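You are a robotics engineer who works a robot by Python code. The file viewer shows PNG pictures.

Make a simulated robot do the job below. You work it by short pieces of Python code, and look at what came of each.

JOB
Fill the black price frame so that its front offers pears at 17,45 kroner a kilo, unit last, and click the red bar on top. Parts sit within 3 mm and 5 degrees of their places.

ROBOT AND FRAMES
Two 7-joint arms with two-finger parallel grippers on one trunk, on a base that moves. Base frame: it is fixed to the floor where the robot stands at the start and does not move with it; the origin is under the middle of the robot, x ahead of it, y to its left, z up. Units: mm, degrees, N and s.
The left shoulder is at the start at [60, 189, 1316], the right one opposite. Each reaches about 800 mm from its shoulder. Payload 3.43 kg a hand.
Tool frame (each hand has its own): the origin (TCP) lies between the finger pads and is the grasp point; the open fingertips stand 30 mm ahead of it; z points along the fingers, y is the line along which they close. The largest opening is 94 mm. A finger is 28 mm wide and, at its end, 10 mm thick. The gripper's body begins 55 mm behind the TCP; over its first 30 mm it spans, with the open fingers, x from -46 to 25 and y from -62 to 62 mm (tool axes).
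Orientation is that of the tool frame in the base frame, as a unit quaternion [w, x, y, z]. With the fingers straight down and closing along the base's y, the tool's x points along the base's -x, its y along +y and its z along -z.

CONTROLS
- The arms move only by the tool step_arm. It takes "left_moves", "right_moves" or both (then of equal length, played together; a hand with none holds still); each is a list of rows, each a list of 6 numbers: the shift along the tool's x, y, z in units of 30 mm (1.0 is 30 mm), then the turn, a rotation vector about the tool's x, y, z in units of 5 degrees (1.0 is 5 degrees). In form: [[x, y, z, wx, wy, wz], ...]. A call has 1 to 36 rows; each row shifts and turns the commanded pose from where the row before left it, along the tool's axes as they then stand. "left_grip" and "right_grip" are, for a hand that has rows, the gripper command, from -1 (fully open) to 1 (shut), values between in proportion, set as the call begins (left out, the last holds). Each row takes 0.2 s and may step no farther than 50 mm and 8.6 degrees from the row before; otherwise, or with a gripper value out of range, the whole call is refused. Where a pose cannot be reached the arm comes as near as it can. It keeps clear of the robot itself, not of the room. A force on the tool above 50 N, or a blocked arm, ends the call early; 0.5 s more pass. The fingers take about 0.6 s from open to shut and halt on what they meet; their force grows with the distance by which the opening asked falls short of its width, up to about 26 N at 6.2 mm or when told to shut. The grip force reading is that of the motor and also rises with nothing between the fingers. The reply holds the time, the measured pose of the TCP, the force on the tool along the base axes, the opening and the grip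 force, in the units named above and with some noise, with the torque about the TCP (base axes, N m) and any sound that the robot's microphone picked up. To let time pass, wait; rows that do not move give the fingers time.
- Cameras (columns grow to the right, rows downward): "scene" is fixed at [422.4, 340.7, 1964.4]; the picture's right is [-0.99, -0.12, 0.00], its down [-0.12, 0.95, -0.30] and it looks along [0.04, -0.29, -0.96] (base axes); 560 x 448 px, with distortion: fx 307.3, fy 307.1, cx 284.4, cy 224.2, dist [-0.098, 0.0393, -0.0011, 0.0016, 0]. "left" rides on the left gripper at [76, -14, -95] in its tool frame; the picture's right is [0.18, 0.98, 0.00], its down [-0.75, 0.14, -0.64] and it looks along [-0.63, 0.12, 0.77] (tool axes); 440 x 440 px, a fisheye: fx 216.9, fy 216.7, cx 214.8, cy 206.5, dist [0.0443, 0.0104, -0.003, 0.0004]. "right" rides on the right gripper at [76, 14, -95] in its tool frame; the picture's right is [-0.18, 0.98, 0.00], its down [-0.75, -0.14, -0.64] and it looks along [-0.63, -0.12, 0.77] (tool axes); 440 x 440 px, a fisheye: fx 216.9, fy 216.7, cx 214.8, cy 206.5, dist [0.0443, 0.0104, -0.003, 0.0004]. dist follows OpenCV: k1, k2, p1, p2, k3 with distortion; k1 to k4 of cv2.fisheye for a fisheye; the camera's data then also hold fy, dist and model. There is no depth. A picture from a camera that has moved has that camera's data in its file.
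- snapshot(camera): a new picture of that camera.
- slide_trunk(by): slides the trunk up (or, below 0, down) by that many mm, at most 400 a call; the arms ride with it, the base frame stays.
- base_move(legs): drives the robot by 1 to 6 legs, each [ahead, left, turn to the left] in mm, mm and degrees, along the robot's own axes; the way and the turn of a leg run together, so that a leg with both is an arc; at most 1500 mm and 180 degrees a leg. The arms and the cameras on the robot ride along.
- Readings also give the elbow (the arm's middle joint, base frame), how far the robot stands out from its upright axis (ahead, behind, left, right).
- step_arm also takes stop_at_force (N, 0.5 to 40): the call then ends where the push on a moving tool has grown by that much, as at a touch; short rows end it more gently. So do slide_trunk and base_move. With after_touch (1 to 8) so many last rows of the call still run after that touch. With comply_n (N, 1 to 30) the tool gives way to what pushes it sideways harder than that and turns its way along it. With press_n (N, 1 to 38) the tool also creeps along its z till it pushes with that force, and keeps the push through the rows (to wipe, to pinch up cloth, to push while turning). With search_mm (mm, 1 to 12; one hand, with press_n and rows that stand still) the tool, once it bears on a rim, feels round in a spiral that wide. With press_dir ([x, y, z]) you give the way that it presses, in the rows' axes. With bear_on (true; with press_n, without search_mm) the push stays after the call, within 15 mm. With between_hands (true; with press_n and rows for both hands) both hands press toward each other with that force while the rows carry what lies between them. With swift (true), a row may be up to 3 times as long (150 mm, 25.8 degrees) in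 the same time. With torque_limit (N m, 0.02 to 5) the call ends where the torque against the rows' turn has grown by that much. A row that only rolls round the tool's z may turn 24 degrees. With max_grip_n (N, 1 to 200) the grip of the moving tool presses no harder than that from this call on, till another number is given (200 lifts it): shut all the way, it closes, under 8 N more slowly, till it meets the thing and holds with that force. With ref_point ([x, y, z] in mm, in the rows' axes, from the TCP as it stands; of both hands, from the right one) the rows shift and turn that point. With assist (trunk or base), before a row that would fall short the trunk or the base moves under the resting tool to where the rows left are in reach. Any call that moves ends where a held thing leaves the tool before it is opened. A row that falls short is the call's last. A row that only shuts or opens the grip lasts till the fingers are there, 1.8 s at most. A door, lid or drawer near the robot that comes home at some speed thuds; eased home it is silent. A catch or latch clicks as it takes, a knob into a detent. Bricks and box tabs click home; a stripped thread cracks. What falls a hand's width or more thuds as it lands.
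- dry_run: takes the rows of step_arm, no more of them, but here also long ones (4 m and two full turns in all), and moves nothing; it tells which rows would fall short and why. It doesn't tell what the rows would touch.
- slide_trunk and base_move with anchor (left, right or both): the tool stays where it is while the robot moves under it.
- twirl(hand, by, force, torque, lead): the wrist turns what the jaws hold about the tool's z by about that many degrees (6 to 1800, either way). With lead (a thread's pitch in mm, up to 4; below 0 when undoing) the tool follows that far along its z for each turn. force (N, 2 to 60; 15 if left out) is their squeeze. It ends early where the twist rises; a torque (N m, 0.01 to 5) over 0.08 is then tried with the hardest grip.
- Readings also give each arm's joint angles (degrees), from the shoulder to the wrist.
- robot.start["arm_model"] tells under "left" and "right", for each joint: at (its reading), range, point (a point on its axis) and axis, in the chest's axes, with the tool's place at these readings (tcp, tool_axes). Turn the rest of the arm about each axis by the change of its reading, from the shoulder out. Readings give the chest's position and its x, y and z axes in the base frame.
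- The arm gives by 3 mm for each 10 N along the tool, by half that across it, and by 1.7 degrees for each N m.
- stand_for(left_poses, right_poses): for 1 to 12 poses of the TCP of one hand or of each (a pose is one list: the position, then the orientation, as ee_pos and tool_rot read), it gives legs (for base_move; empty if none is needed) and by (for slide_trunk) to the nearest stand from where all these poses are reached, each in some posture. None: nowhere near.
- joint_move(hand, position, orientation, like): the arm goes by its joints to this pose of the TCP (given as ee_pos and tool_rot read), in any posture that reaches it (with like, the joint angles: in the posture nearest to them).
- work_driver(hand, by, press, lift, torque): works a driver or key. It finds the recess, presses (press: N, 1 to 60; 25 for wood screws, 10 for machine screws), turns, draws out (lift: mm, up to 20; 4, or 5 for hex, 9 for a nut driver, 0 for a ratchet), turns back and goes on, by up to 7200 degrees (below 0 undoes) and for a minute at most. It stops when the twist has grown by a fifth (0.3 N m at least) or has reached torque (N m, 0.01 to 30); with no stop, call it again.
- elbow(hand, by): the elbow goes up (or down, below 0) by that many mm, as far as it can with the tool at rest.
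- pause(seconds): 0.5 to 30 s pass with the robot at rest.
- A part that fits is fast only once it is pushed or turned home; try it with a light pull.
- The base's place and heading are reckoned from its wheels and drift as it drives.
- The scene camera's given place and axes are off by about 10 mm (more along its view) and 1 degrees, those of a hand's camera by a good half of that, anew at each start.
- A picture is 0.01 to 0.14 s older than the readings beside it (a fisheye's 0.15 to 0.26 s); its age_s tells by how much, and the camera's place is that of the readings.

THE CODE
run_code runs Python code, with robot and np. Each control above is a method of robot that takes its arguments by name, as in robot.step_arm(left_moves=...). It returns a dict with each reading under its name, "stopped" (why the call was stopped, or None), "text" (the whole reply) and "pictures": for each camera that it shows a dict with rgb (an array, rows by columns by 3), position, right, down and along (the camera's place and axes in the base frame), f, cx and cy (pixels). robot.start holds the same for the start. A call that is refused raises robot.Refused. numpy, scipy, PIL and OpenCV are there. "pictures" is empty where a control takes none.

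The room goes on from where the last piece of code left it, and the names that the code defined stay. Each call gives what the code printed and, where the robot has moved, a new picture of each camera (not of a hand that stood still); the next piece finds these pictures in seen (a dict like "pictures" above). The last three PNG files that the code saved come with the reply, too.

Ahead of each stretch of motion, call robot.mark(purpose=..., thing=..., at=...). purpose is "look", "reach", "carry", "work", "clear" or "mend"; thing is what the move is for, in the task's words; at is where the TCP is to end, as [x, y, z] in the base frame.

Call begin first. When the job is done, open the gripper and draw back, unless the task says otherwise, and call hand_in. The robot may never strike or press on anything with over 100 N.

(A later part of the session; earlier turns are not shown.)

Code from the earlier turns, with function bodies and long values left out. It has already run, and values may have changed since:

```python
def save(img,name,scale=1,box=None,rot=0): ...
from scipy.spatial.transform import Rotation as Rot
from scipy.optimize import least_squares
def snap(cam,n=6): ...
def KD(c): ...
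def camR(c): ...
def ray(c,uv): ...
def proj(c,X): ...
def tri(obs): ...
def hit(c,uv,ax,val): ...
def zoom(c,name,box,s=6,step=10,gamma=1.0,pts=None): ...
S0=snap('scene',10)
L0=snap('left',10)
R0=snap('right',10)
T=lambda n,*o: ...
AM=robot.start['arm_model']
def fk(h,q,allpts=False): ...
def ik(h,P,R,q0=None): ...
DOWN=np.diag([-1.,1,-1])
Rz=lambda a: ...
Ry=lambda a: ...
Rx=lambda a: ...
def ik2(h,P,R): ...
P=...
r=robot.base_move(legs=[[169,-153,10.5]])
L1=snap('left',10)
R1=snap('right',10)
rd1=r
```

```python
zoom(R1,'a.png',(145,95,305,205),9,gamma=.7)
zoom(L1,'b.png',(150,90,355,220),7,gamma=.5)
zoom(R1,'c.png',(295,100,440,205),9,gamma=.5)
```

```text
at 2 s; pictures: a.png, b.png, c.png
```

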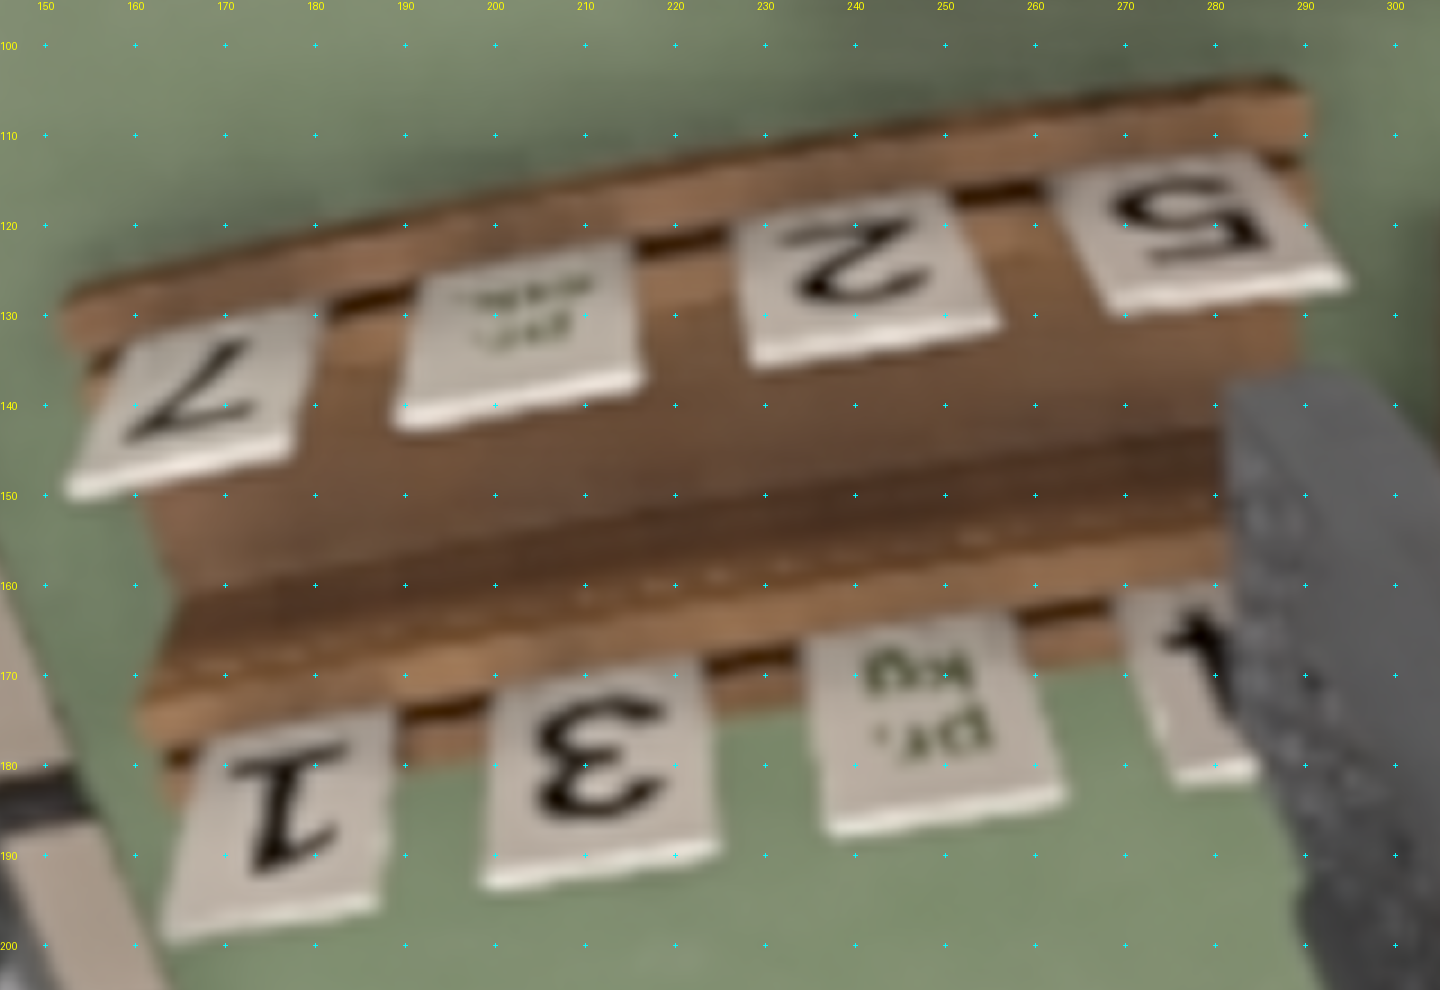

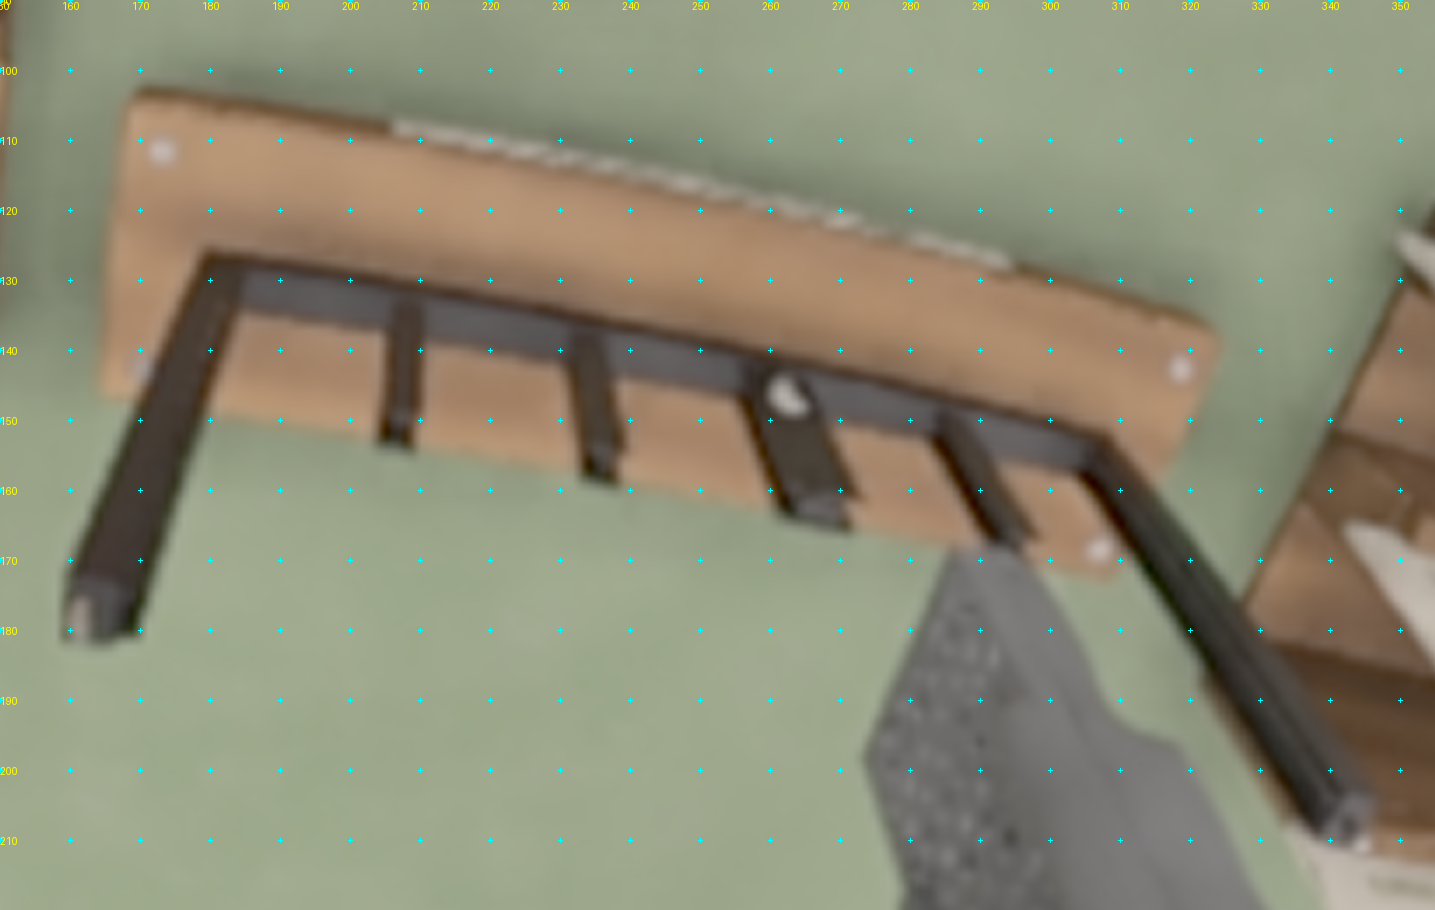

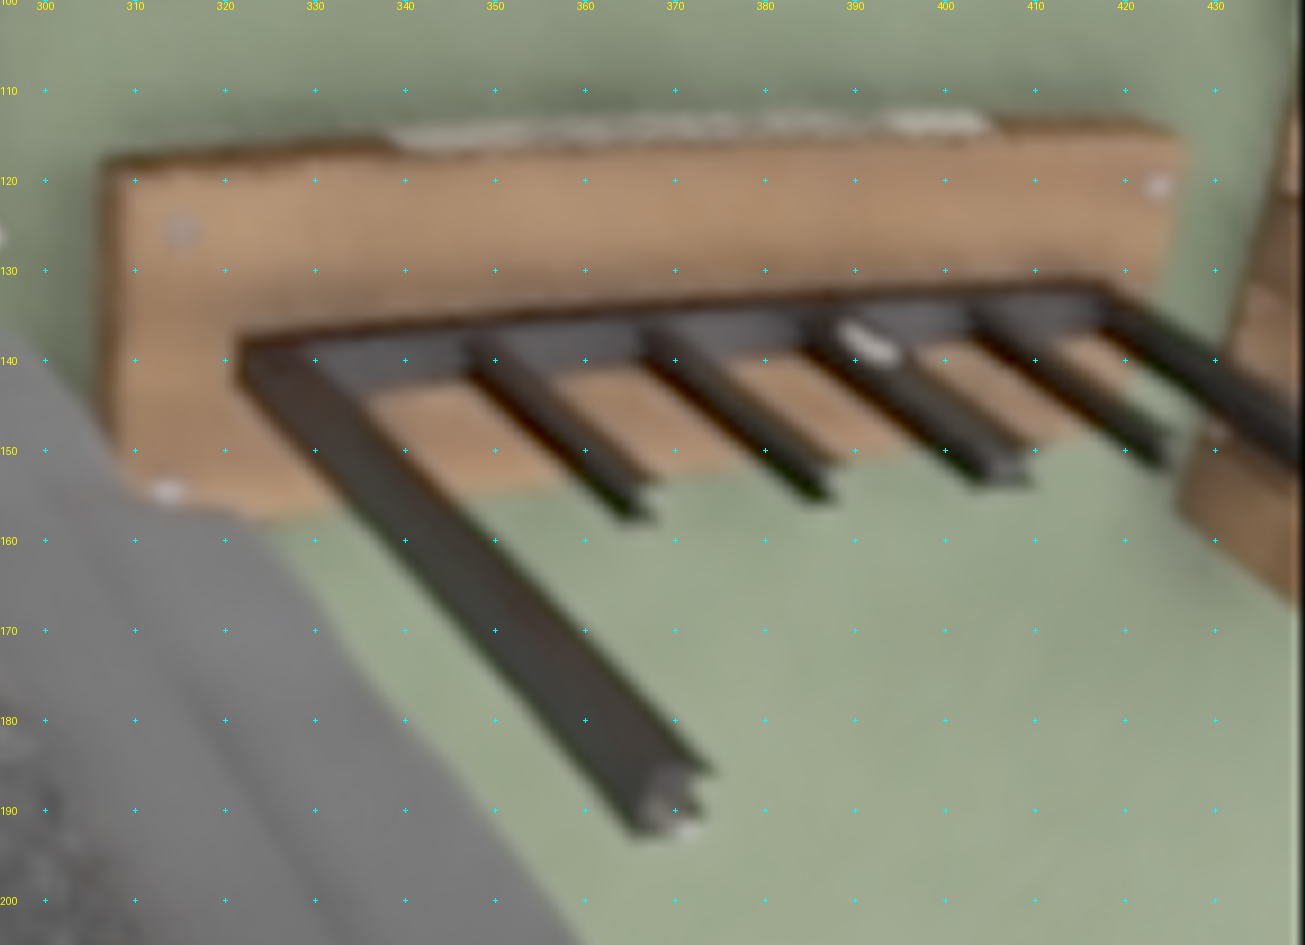

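```python
zoom(L1,'d.png',(5,70,165,165),9,gamma=.7)
zoom(L1,'e.png',(320,110,440,260),8,gamma=.7)
```

```text
at 2 s; pictures: d.png, e.png
```

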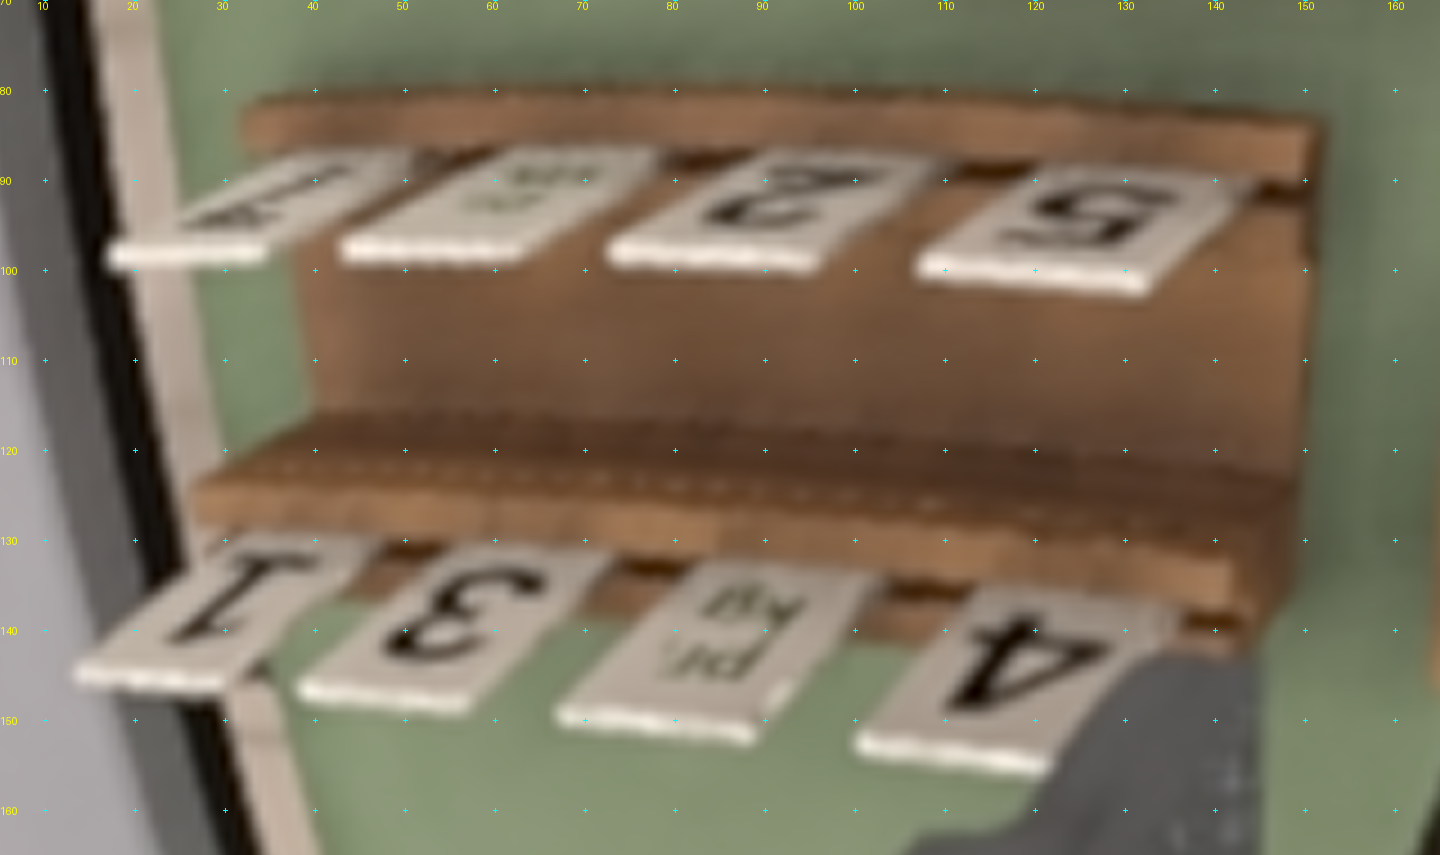

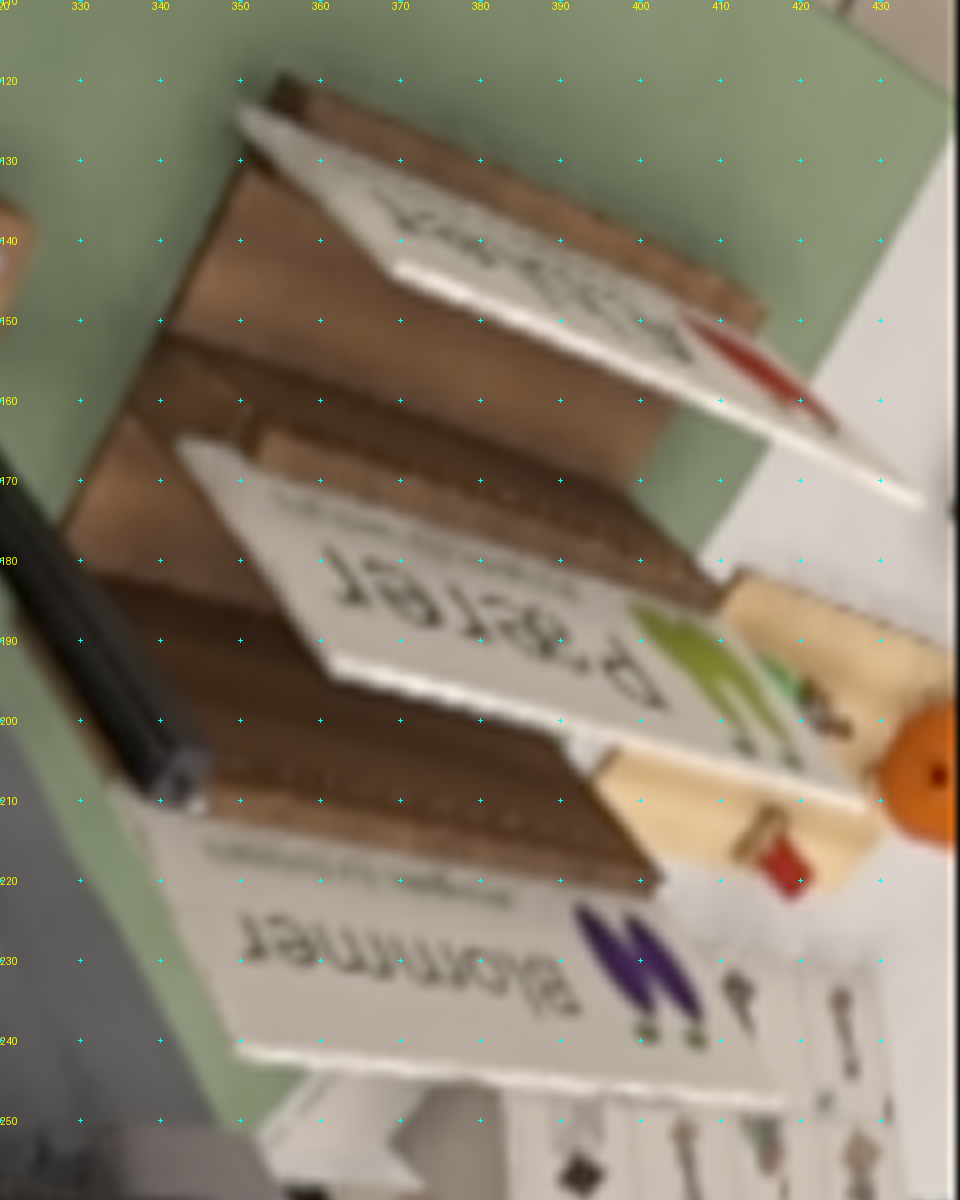

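```python
V={'S0':S0,'L0':L0,'R0':R0,'L1':L1,'R1':R1}
OBS={}
def ob(view,**k):
    for n,uv in k.items(): OBS[(view,n)]=np.array(uv,float)
ob('S0',sFL=(258.3,277),sBL=(238.9,278.1),sFR=(255,194.6),sBR=(237.1,195.6),comma=(248,239),pinL=(241.3,261.7),apR=(274,291.5),apL=(279.6,379.2),peR=(245.8,291.7),peL=(249.5,384),plR=(215,291.6),plL=(216.1,389.2),
   bFL=(286.2,225),bBL=(281.5,225.3),bFR=(281,154.7),bBR=(276.4,155))
ob('L0',sFL=(275,181.7),comma=(219.6,199.3),pinL=(282.5,254),apR=(316.8,182),apL=(406,186),peL=(401,226),bFL=(196,137.4),bBL=(195.8,145.5),bFR=(70.2,146),bBR=(71.8,153),
   t7R=(24.8,189.5),t7L=(37.2,189.6),tsR=(43.2,188.8),tsL=(57.7,188.6),t2R=(64.2,187.7),t2L=(81,187.7),t1R=(31.2,224),t1L=(43.5,224.8),t3R=(49,225),d1=(246.4,217.8),d2=(220.2,217.6),d3=(193.3,217.7),d4=(169.7,217.4),bbL=(196,132.3),bbR=(76.8,140.6))
ob('R0',sFL=(395.8,163.8),comma=(360.2,192.3),pinL=(431.8,222.5),bFL=(336.5,145),bBL=(337,150.5),bFR=(211.8,182.3),bBR=(214,189),apR=(436,155),
   t7R=(164.8,238.8),t7L=(181.5,235),tsR=(189,232.5),tsL=(208,228.2),t2R=(216,225),t2L=(236.5,220.2),t5R=(245.3,217),t5L=(266,211.7),bbL=(330.8,138.6),bbR=(212.3,175.5),d1=(390,201.5),d2=(370.8,208.3))
ob('R1',t7R=(152.3,149.7),t7L=(177.4,144.8),tsR=(188.6,141.8),tsL=(216.5,136.9),t2R=(228.3,134.8),t2L=(256.2,130.5),t5R=(268,129),t5L=(294.8,126),
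   t1R=(163,198.9),t1L=(187.1,195.1),t3R=(198.3,193),t3L=(225,188.9),tkR=(236.6,187.3),tkL=(263.6,183.1),t4R=(275.4,181.4),
   sFL=(423.7,120.6),sFR=(315,125.6),comma=(391.5,138.3),pinR=(369.7,191),d4=(365.5,155.7),d3=(386,153.7),d2=(406.5,151.8),d1=(424.3,150))
ob('L1',t7R=(17,98.4),t7L=(34.7,97.7),tsR=(42.9,97.7),tsL=(63,97.7),t2R=(72.6,98),t2L=(96,98.9),t5R=(107,99.5),t5L=(132.8,101.5),
   t1R=(13.4,144.7),t1L=(30.4,146),t3R=(38.2,146.5),t3L=(57.4,148.2),tkR=(66.8,149.3),tkL=(89,151.5),t4R=(100,152.5),
   sFL=(318.6,142.6),sBL=(307.1,168.4),sFR=(173.1,111.6),comma=(262.6,146.5),pinR=(161.2,178.5),pinL=(344,208.5),d4=(206.7,151.3),d3=(235.8,156.4),d2=(267,162.7),
   apR=(369.2,143.5),apL=(435.2,172.8),peR=(361.2,193.2),peL=(428.2,210.8),plR=(349.4,241),plL=(418,247.6))
TH=10.5;C=np.array([590.,20,0]);RT=Rz(TH)
toT=lambda X:(np.array(X)-C)@RT
toB=lambda X:np.array(X)@RT.T+C
CAL={'L':np.zeros(6),'R':np.zeros(6),'S':np.zeros(6)}
def corr(c,h,extra=None,b=None):
    q=dict(c);R=camR(c);p=c['position']+R@h[:3];R=R@Rot.from_rotvec(np.radians(h[3:])).as_matrix()
    if extra is not None: p=p+extra[:3];R=Rot.from_rotvec(np.radians(extra[3:])).as_matrix()@R
    if b is not None: Rb=Rz(b[2]);p=Rb@p+np.r_[b[:2],0];R=Rb@R
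    q['position']=p;q['right'],q['down'],q['along']=R.T;return q
PT={};VC={};CONS=[]
def ba(verbose=True,sp=.3,sa=.06):
    names=sorted({n for v,n in OBS if sum(1 for vv,nn in OBS if nn==n)>1});vs=[v for v in V if any(vv==v and n in names for vv,n in OBS)]
    X0=np.array([PT[n] if n in PT else tri([(V[v],OBS[v,n]) for v in vs if (v,n) in OBS])[0] for n in names])
    idx={v:[i for i,n in enumerate(names) if (v,n) in OBS] for v in vs};uv={v:np.array([OBS[v,names[i]] for i in idx[v]]) for v in vs}
    nv=len(vs)
    def un(x): return {'L':x[:6],'R':x[6:12],'S':x[12:18]},x[18:21],x[21:21+6*nv].reshape(nv,6),x[21+6*nv:].reshape(-1,3)
    def cams(x):
        H,b,E,X=un(x);return {v:corr(V[v],H[v[0]],E[j],b if v in('L0','R0') else None) for j,v in enumerate(vs)}
    def f(x):
        H,b,E,X=un(x);cs=cams(x)
        r=[((proj(cs[v],X[idx[v]])-uv[v])/0.3).ravel() for v in vs]
        r=[np.sign(a)*np.sqrt(8*(np.sqrt(1+a*a/4)-1)) for a in r]
        D={n:X[i] for i,n in enumerate(names)}
        r+=[H['L']/[3,3,4,.5,.5,.5],H['R']/[3,3,4,.5,.5,.5],H['S']/[10,10,15,1,1,1],b/[5,5,.5],(E/([sp]*3+[sa]*3)).ravel()]+[np.atleast_1d(c(D)) for c in CONS]
        return np.concatenate(r)
    s=least_squares(f,np.r_[CAL['L'],CAL['R'],CAL['S'],np.zeros(3+6*nv),X0.ravel()],method='lm')
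    H,b,E,X=un(s.x);CAL.update(H);VC.update(cams(s.x));sd=np.sqrt(np.diag(np.linalg.inv(s.jac.T@s.jac)));sH,sb,sE,sX=un(sd)
    for i,n in enumerate(names): PT[n]=X[i]
    print('cost',round(2*s.cost,1),'dof',len(s.fun)-len(s.x),'base',b.round(2))
    for k in H: print(k,H[k].round(2),sH[k].round(2))
    for v in vs:
        e=proj(VC[v],X[idx[v]])-uv[v]
        print(v,'rms',np.sqrt((e**2).mean()).round(2),E[vs.index(v)].round(2),[(names[i],ee.round(1).tolist()) for i,ee in zip(idx[v],e) if np.abs(ee).max()>.8])
    if verbose:
        for i,n in enumerate(names):
            if verbose is True or any(n.startswith(a) for a in verbose): print(n,toT(X[i]).round(1),sX[i].round(1))
CONS=[lambda D:[(D['sFL'][2]-D['sFR'][2])/.2,(D['sFL'][2]-D['sBL'][2])/.2,(D['t7R'][2]-D['t5L'][2])/.3,(D['bFL'][2]-D['bFR'][2])/.3,(D['peL'][2]-D['peR'][2])/.3,(D['apL'][2]-D['apR'][2])/.3]]
import time;t=time.time();ba();print(time.time()-t)
print([p['position'] for p in [robot.snapshot(camera='right')['pictures']['right'] for i in range(4)]])
```

```text
cost 80.7 dof 121 base [ 4.85 -1.08 -0.13]
L [ 0.73  0.02 -3.99  0.16  0.15 -0.2 ] [2.36 2.26 2.82 0.2  0.22 0.25]
R [-0.34 -0.25  3.83  0.14 -0.06  0.08] [2.64 2.3  2.9  0.19 0.25 0.26]
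S [-5.3   4.19 -5.18  1.01  0.51  0.54] [6.3  5.95 9.56 0.27 0.31 0.35]
S0 rms 0.13 [ 0.  0.  0. -0.  0. -0.] []
L0 rms 0.18 [ 0.07 -0.15  0.    0.02 -0.   -0.03] []
R0 rms 0.24 [-0.05  0.15  0.01  0.03  0.01  0.04] [('bFL', [0.2, -0.8])]
L1 rms 0.2 [-0.11  0.14  0.02 -0.02 -0.    0.03] [('pinL', [-0.9, -0.6])]
R1 rms 0.1 [ 0.09 -0.14 -0.03 -0.03 -0.02 -0.04] []
apL [-79.4 521.6 900.5] [4.7 8.3 5.1]
apR [-78.8 241.4 900.5] [3.6 5.3 5.1]
bBL [-122.2  -20.2  826. ] [3.  3.2 5.7]
bBR [-121.3 -335.3  827.4] [3.1 3.  5.8]
bFL [-140.1  -19.9  826.4] [2.9 3.2 5.6]
bFR [-140.6 -333.7  826.4] [2.9 3.  5.7]
bbL [-142.3  -21.3  797.2] [3.  3.2 6.1]
bbR [-140.7 -332.4  795.2] [3.1 3.  6.3]
comma [  7.9  33.7 852.6] [3.4 3.7 5.5]
d1 [ 13.4  93.  912.4] [3.6 4.3 5. ]
d2 [ 14.5  33.6 911.5] [3.4 3.7 5. ]
d3 [ 14.5 -27.4 911.1] [3.3 3.3 4.9]
d4 [ 14.7 -81.6 910.5] [3.3 3.  4.9]
peL [ 12.4 520.7 954. ] [4.7 8.4 4.7]
peR [ 12.7 240.4 954. ] [3.8 5.5 4.7]
pinL [  15.3  154.5 1017. ] [3.5 4.7 4.1]
pinR [  13.8 -142.4 1021.1] [3.2 2.6 3.9]
plL [ 103.5  520.9 1005.1] [5.  8.5 4.6]
plR [ 102.6  239.9 1005.1] [4.2 5.7 4.3]
sBL [ 50.4 174.1 818.6] [4.  5.1 5.8]
sFL [-22.2 174.3 818.6] [3.6 4.9 5.8]
sFR [ -22.9 -161.9  818.6] [3.2 2.7 5.8]
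t1L [  40.2 -454.7  921.6] [4.  3.6 5. ]
t1R [  39.  -505.2  922.7] [4.2 4.1 5. ]
t2L [ -51.3 -303.9  881. ] [3.1 2.6 5.1]
t2R [ -51.5 -356.7  879.7] [3.2 2.9 5.2]
t3L [  39.1 -379.1  922.9] [3.8 3.1 4.9]
t3R [  39.4 -431.7  922.2] [4.  3.4 4.9]
t4R [  39.4 -281.3  922.8] [3.6 2.7 4.8]
t5L [ -50.9 -229.8  880.9] [3.  2.5 5.1]
t5R [ -51.  -281.5  879.7] [3.  2.6 5.1]
t7L [ -51.3 -453.9  880.9] [3.4 3.6 5.2]
t7R [ -52.3 -505.5  880.9] [3.6 4.1 5.1]
tkL [  39.1 -304.5  923.5] [3.6 2.7 4.8]
tkR [  40.1 -356.7  922. ] [3.8 2.9 4.9]
tsL [ -51.8 -378.3  881.9] [3.2 3.  5.2]
tsR [ -51.5 -432.   879.3] [3.4 3.4 5.2]
0.8802635669708252
[array([ 457.4, -363.4, 1267.1]), array([ 457.4, -363.4, 1267.1]), array([ 457.4, -363.4, 1267.1]), array([ 457.4, -363.4, 1267.1])]
at 2 s; pictures: none, as the robot has not moved
```

```python
from scipy.spatial.transform import Slerp
from scipy.ndimage import gaussian_filter1d
LAST=dict(rd1)
def q2R(q): return Rot.from_quat([q[1],q[2],q[3],q[0]]).as_matrix()
def pose(h,r=None):
    r=r or LAST; return toT(r[h+'_ee_pos']),RT.T@q2R(r[h+'_tool_rot'])
def dense(p0,R0,wps,rad=25):
    Ps=[np.array(p0,float)];Qs=[Rot.from_matrix(R0).as_quat()];p,R=Ps[0],R0
    for P,Rn in wps:
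        P=np.array(P,float);a=np.degrees(Rot.from_matrix(R.T@Rn).magnitude());n=max(2,int(max(np.linalg.norm(P-p),a*5)))
        sl=Slerp([0,1],Rot.from_matrix([R,Rn]))
        for t in np.linspace(0,1,n+1)[1:]:
            q=sl(t).as_quat();Ps.append(p+(P-p)*t);Qs.append(q*np.sign(q@Qs[-1]))
        p,R=P,Rn
    A=np.c_[Ps,Qs]
    if len(wps)>1 and rad>0:
        k=len(A)-1;E=np.r_[2*A[0]-A[k:0:-1],A,2*A[-1]-A[-2::-1]];A=gaussian_filter1d(E,min(rad/2,k/4),axis=0)[k:k+len(A)]
    return A[:,:3],Rot.from_quat(A[:,3:])
def plan(h,wps,v=40,w=7,n=None,rad=25,start=None):
    p0,R0=start or pose(h);Ps,Rs=dense(p0,R0,wps,rad)
    ds=np.maximum(np.linalg.norm(np.diff(Ps,axis=0),axis=1)/v,np.degrees((Rs[:-1].inv()*Rs[1:]).magnitude())/w)+1e-9;s=np.r_[0,np.cumsum(ds)]
    wt=lambda n:np.minimum(1,np.minimum(np.arange(n)+1,n-np.arange(n))/3)
    m=1
    while wt(m).sum()<s[-1]: m+=1
    n=max(n or 0,m);ss=np.minimum(np.cumsum(wt(n))/wt(n).sum()*s[-1],s[-1]);sl=Slerp(s,Rs)
    rows=[];p,R=p0,R0
    for x in ss:
        P=np.array([np.interp(x,s,Ps[:,i]) for i in range(3)]);Rn=sl(x).as_matrix()
        rows.append(np.r_[R.T@(P-p)/30,np.degrees(Rot.from_matrix(R.T@Rn).as_rotvec())/5].tolist());p,R=P,Rn
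    return rows
gw=lambda w:float(1-2*w/94)
GR=Rz(90)@DOWN;GL=Rz(-90)@DOWN
def show(r,hs):
    LAST.update({k:v for k,v in r.items() if k!='pictures'})
    print('t',r.get('clock'),'stopped',r['stopped'],[l for l in r['text'].split('\n') if not l.startswith(('clock','left_','right_','trunk','robot x','stands','chest'))])
    for h in hs:
        p,R=pose(h);print(h,'T',p.round(1),'rpy',Rot.from_matrix(R@(GR if h=='right' else GL).T).as_euler('xyz',degrees=True).round(2),'F',(np.array(r[h+'_ft_force'])@RT).round(1),'M',(np.array(r[h+'_moment'])@RT).round(2),'w',r[h+'_width'],'g',r[h+'_finger_force'],'q',r[h+'_joint angles'])
def go(h,wps,grip=None,v=40,w=7,rad=25,hold=0,n=None,start=None,**k):
    rows=plan(h,wps,v,w,rad=rad,n=n,start=start)+[[0]*6]*hold
    a={h+'_moves':rows}
    if grip is not None:a[h+'_grip']=gw(grip)
    r=robot.step_arm(**a,**k);show(r,[h]);return r
def mark(p,t,P): robot.mark(purpose=p,thing=t,at=[float(x) for x in toB(P).round(0)])
R_1=Rx(17)@GR
RLw=Rx(-25)@Rz(-78)@DOWN
pr=[((39.5,-490,1000),R_1)];pl=[((-135,150,1015),RLw)]
rr=plan('right',pr);rl=plan('left',pl);n=max(len(rr),len(rl));rr=plan('right',pr,n=n);rl=plan('left',pl,n=n)
print(n,pose('right')[0],pose('left')[0]);print(robot.dry_run(left_moves=rl,right_moves=rr)['text'])
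```

```text
16 [-125.48868923 -367.58677734 1171.3       ] [ -75.83467394  -85.41043396 1171.3       ]
every row is in reach
at 2 s; pictures: scene
```

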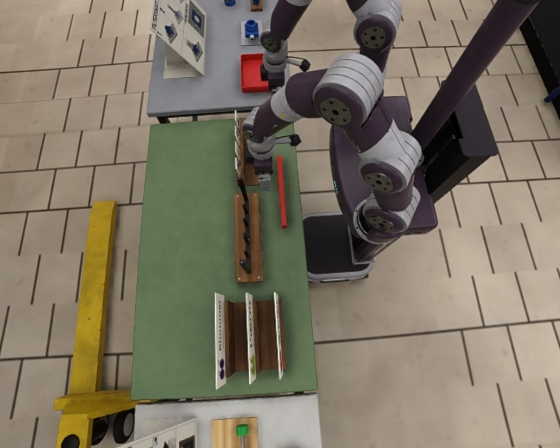

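```python
mark('reach','tile 1',(39.5,-490,1000))
r=robot.step_arm(left_moves=rl,right_moves=rr,right_grip=gw(36),left_grip=gw(36));show(r,['right','left'])
L2=V['L2']=snap('left',10);R2=V['R2']=snap('right',10)
def pred(v,names=None):
    c=VC.get(v) or corr(V[v],CAL[v[0]]);return {n:proj(c,PT[n])[0].round(1) for n in (names or PT)}
zoom(R2,'a.png',(100,90,340,260),6,gamma=.7)
zoom(L2,'b.png',(220,20,400,230),6,gamma=.5)
```

```text
t 6.4 stopped None ["left joints allow a turn about the tool's z of: [30.0, -360.0]", "right joints allow a turn about the tool's z of: [310.0, -30.0]"]
right T [  36.3 -489.9 1001.4] rpy [17.24 -0.03  0.  ] F [-0.3  0.4  0.5] M [ 0.02 -0.02 -0.01] w 36.2 g 0.1 q [34.5, 62.1, 12.4, 69.4, 19.2, 47.6, -139.2]
left T [-134.4  150.9 1016. ] rpy [-24.7    4.92  10.98] F [-0.4 -0.3  1.1] M [-0.02  0.02  0.  ] w 36.4 g 0.1 q [30.2, 4.1, 78.0, 85.8, 43.3, 32.8, -148.9]
at 6 s; pictures: scene, right, left, a.png, b.png
```

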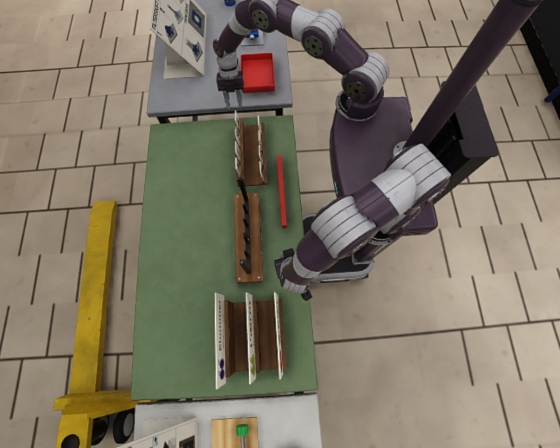

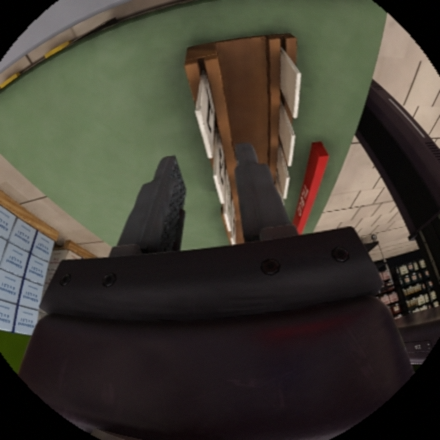

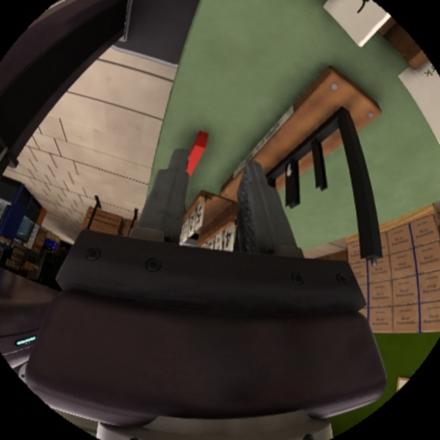

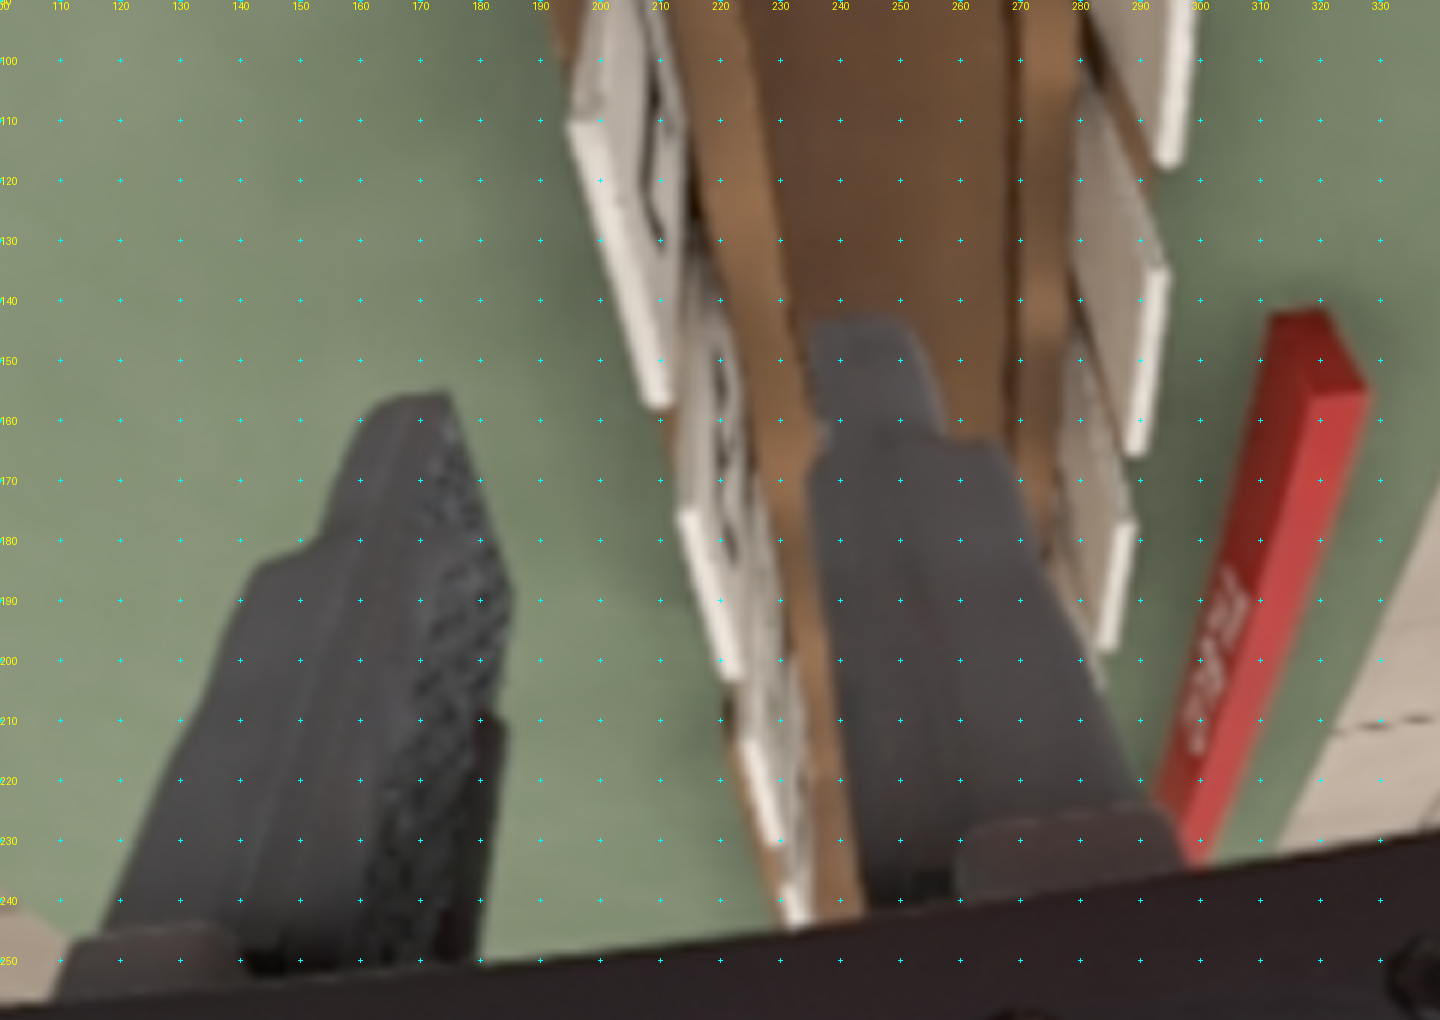

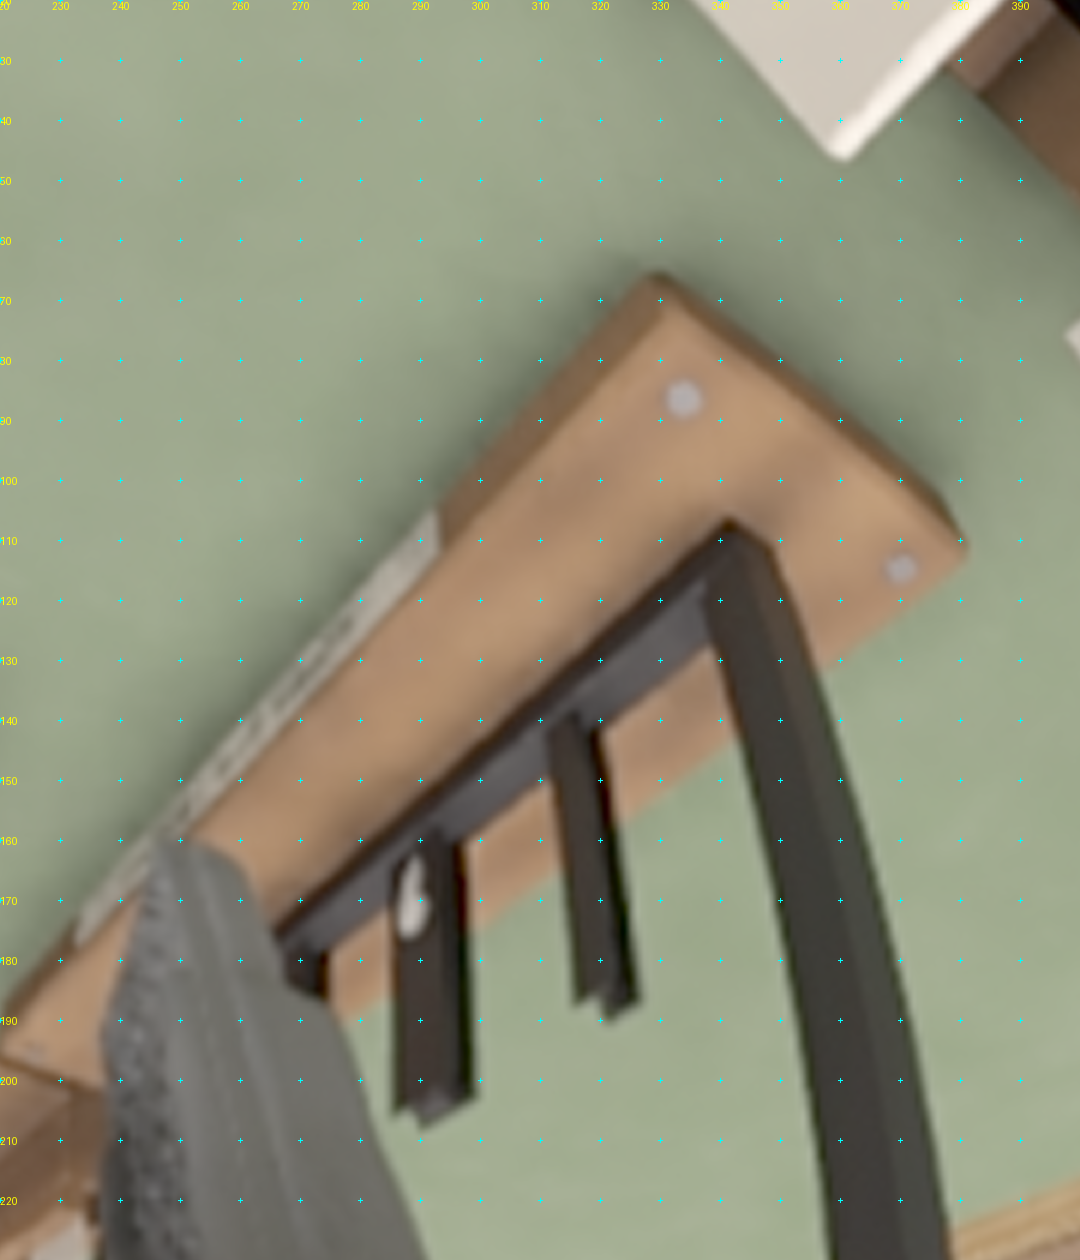

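```python
def rel(c,rd,h):
    R=q2R(rd[h+'_tool_rot']);return (R.T@(c['position']-np.array(rd[h+'_ee_pos']))).round(1),Rot.from_matrix(R.T@camR(c)).as_euler('zyx',degrees=True).round(2)
for c,rd in [(R0,robot.start),(P['right'],robot.start),(R1,rd1),(R2,r),(r['pictures'].get('right',R2),r),(seen['right'],r)]: print(rel(c,rd,'right'))
print(r['text'])
zoom(R2,'a.png',(175,20,335,170),8,gamma=.8)
zoom(L2,'b.png',(270,160,400,280),10,gamma=.45)
zoom(L2,'c.png',(170,115,250,260),8,gamma=.7)
```

```text
Traceback (most recent call last):
  File "code13", line 4, in <module>
    for c,rd in [(R0,robot.start),(P['right'],robot.start),(R1,rd1),(R2,r),(r['pictures'].get('right',R2),r),(seen['right'],r)]: print(rel(c,rd,'right'))
                                   ~^^^^^^^^^
TypeError: tuple indices must be integers or slices, not str
at 6 s; pictures: none, as the robot has not moved
```

```python
for c,rd in [(R0,robot.start),(robot.start['pictures']['right'],robot.start),(R1,rd1),(R2,r),(r['pictures'].get('right',R2),r),(seen['right'],r)]: print(rel(c,rd,'right'))
print(r['text'])
zoom(R2,'a.png',(175,20,335,170),8,gamma=.8)
zoom(L2,'b.png',(270,160,400,280),10,gamma=.45)
zoom(L2,'c.png',(170,115,250,260),8,gamma=.7)
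```

```text
(array([ 76.9,  14.7, -95.3]), array([103.78, -39.14,   8.62]))
(array([ 76.9,  14.7, -95.3]), array([103.78, -39.14,   8.62]))
(array([ 74.9,  14.9, -95.6]), array([103.77, -38.94,   8.79]))
(array([ 74.7,  11.9, -96. ]), array([103.58, -39.08,   8.58]))
(array([ 74.7,  11.9, -96. ]), array([103.58, -39.08,   8.58]))
(array([ 74.7,  11.9, -96. ]), array([103.58, -39.08,   8.58]))
clock: 6.4
left_ee_pos: [430.3, 143.9, 1016.0]
left_tool_rot: [0.153, 0.542, 0.812, -0.155]
left_ft_force: [-0.3, -0.4, 1.1]
left_moment: [-0.02, 0.02, 0.0]
left_width: 36.4
left_finger_force: 0.1
left_joint angles: [30.2, 4.1, 78.0, 85.8, 43.3, 32.8, -148.9]
left_elbow: [342.0, 170.5, 1461.2]
right_ee_pos: [715.0, -455.1, 1001.4]
right_tool_rot: [-0.096, 0.76, -0.632, -0.115]
right_ft_force: [-0.4, 0.3, 0.5]
right_moment: [0.02, -0.02, -0.01]
right_width: 36.2
right_finger_force: 0.1
right_joint angles: [34.5, 62.1, 12.4, 69.4, 19.2, 47.6, -139.2]
right_elbow: [555.0, -437.1, 1396.3]
left joints allow a turn about the tool's z of: [30.0, -360.0]
right joints allow a turn about the tool's z of: [310.0, -30.0]
trunk travel left (down, up): [-888.0, 102.0]
robot x, y, heading: [186.0, -138.0, 10.4]
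stands out: [519.0, 259.0, 377.0, 539.0]
chest position: [186.4, -138.8, 1313.0]
chest axes: [[0.9838, 0.1793, -0.0016], [-0.1793, 0.9838, 0.0005], [0.0017, -0.0002, 1.0]]
at 6 s; pictures: a.png, b.png, c.png
```

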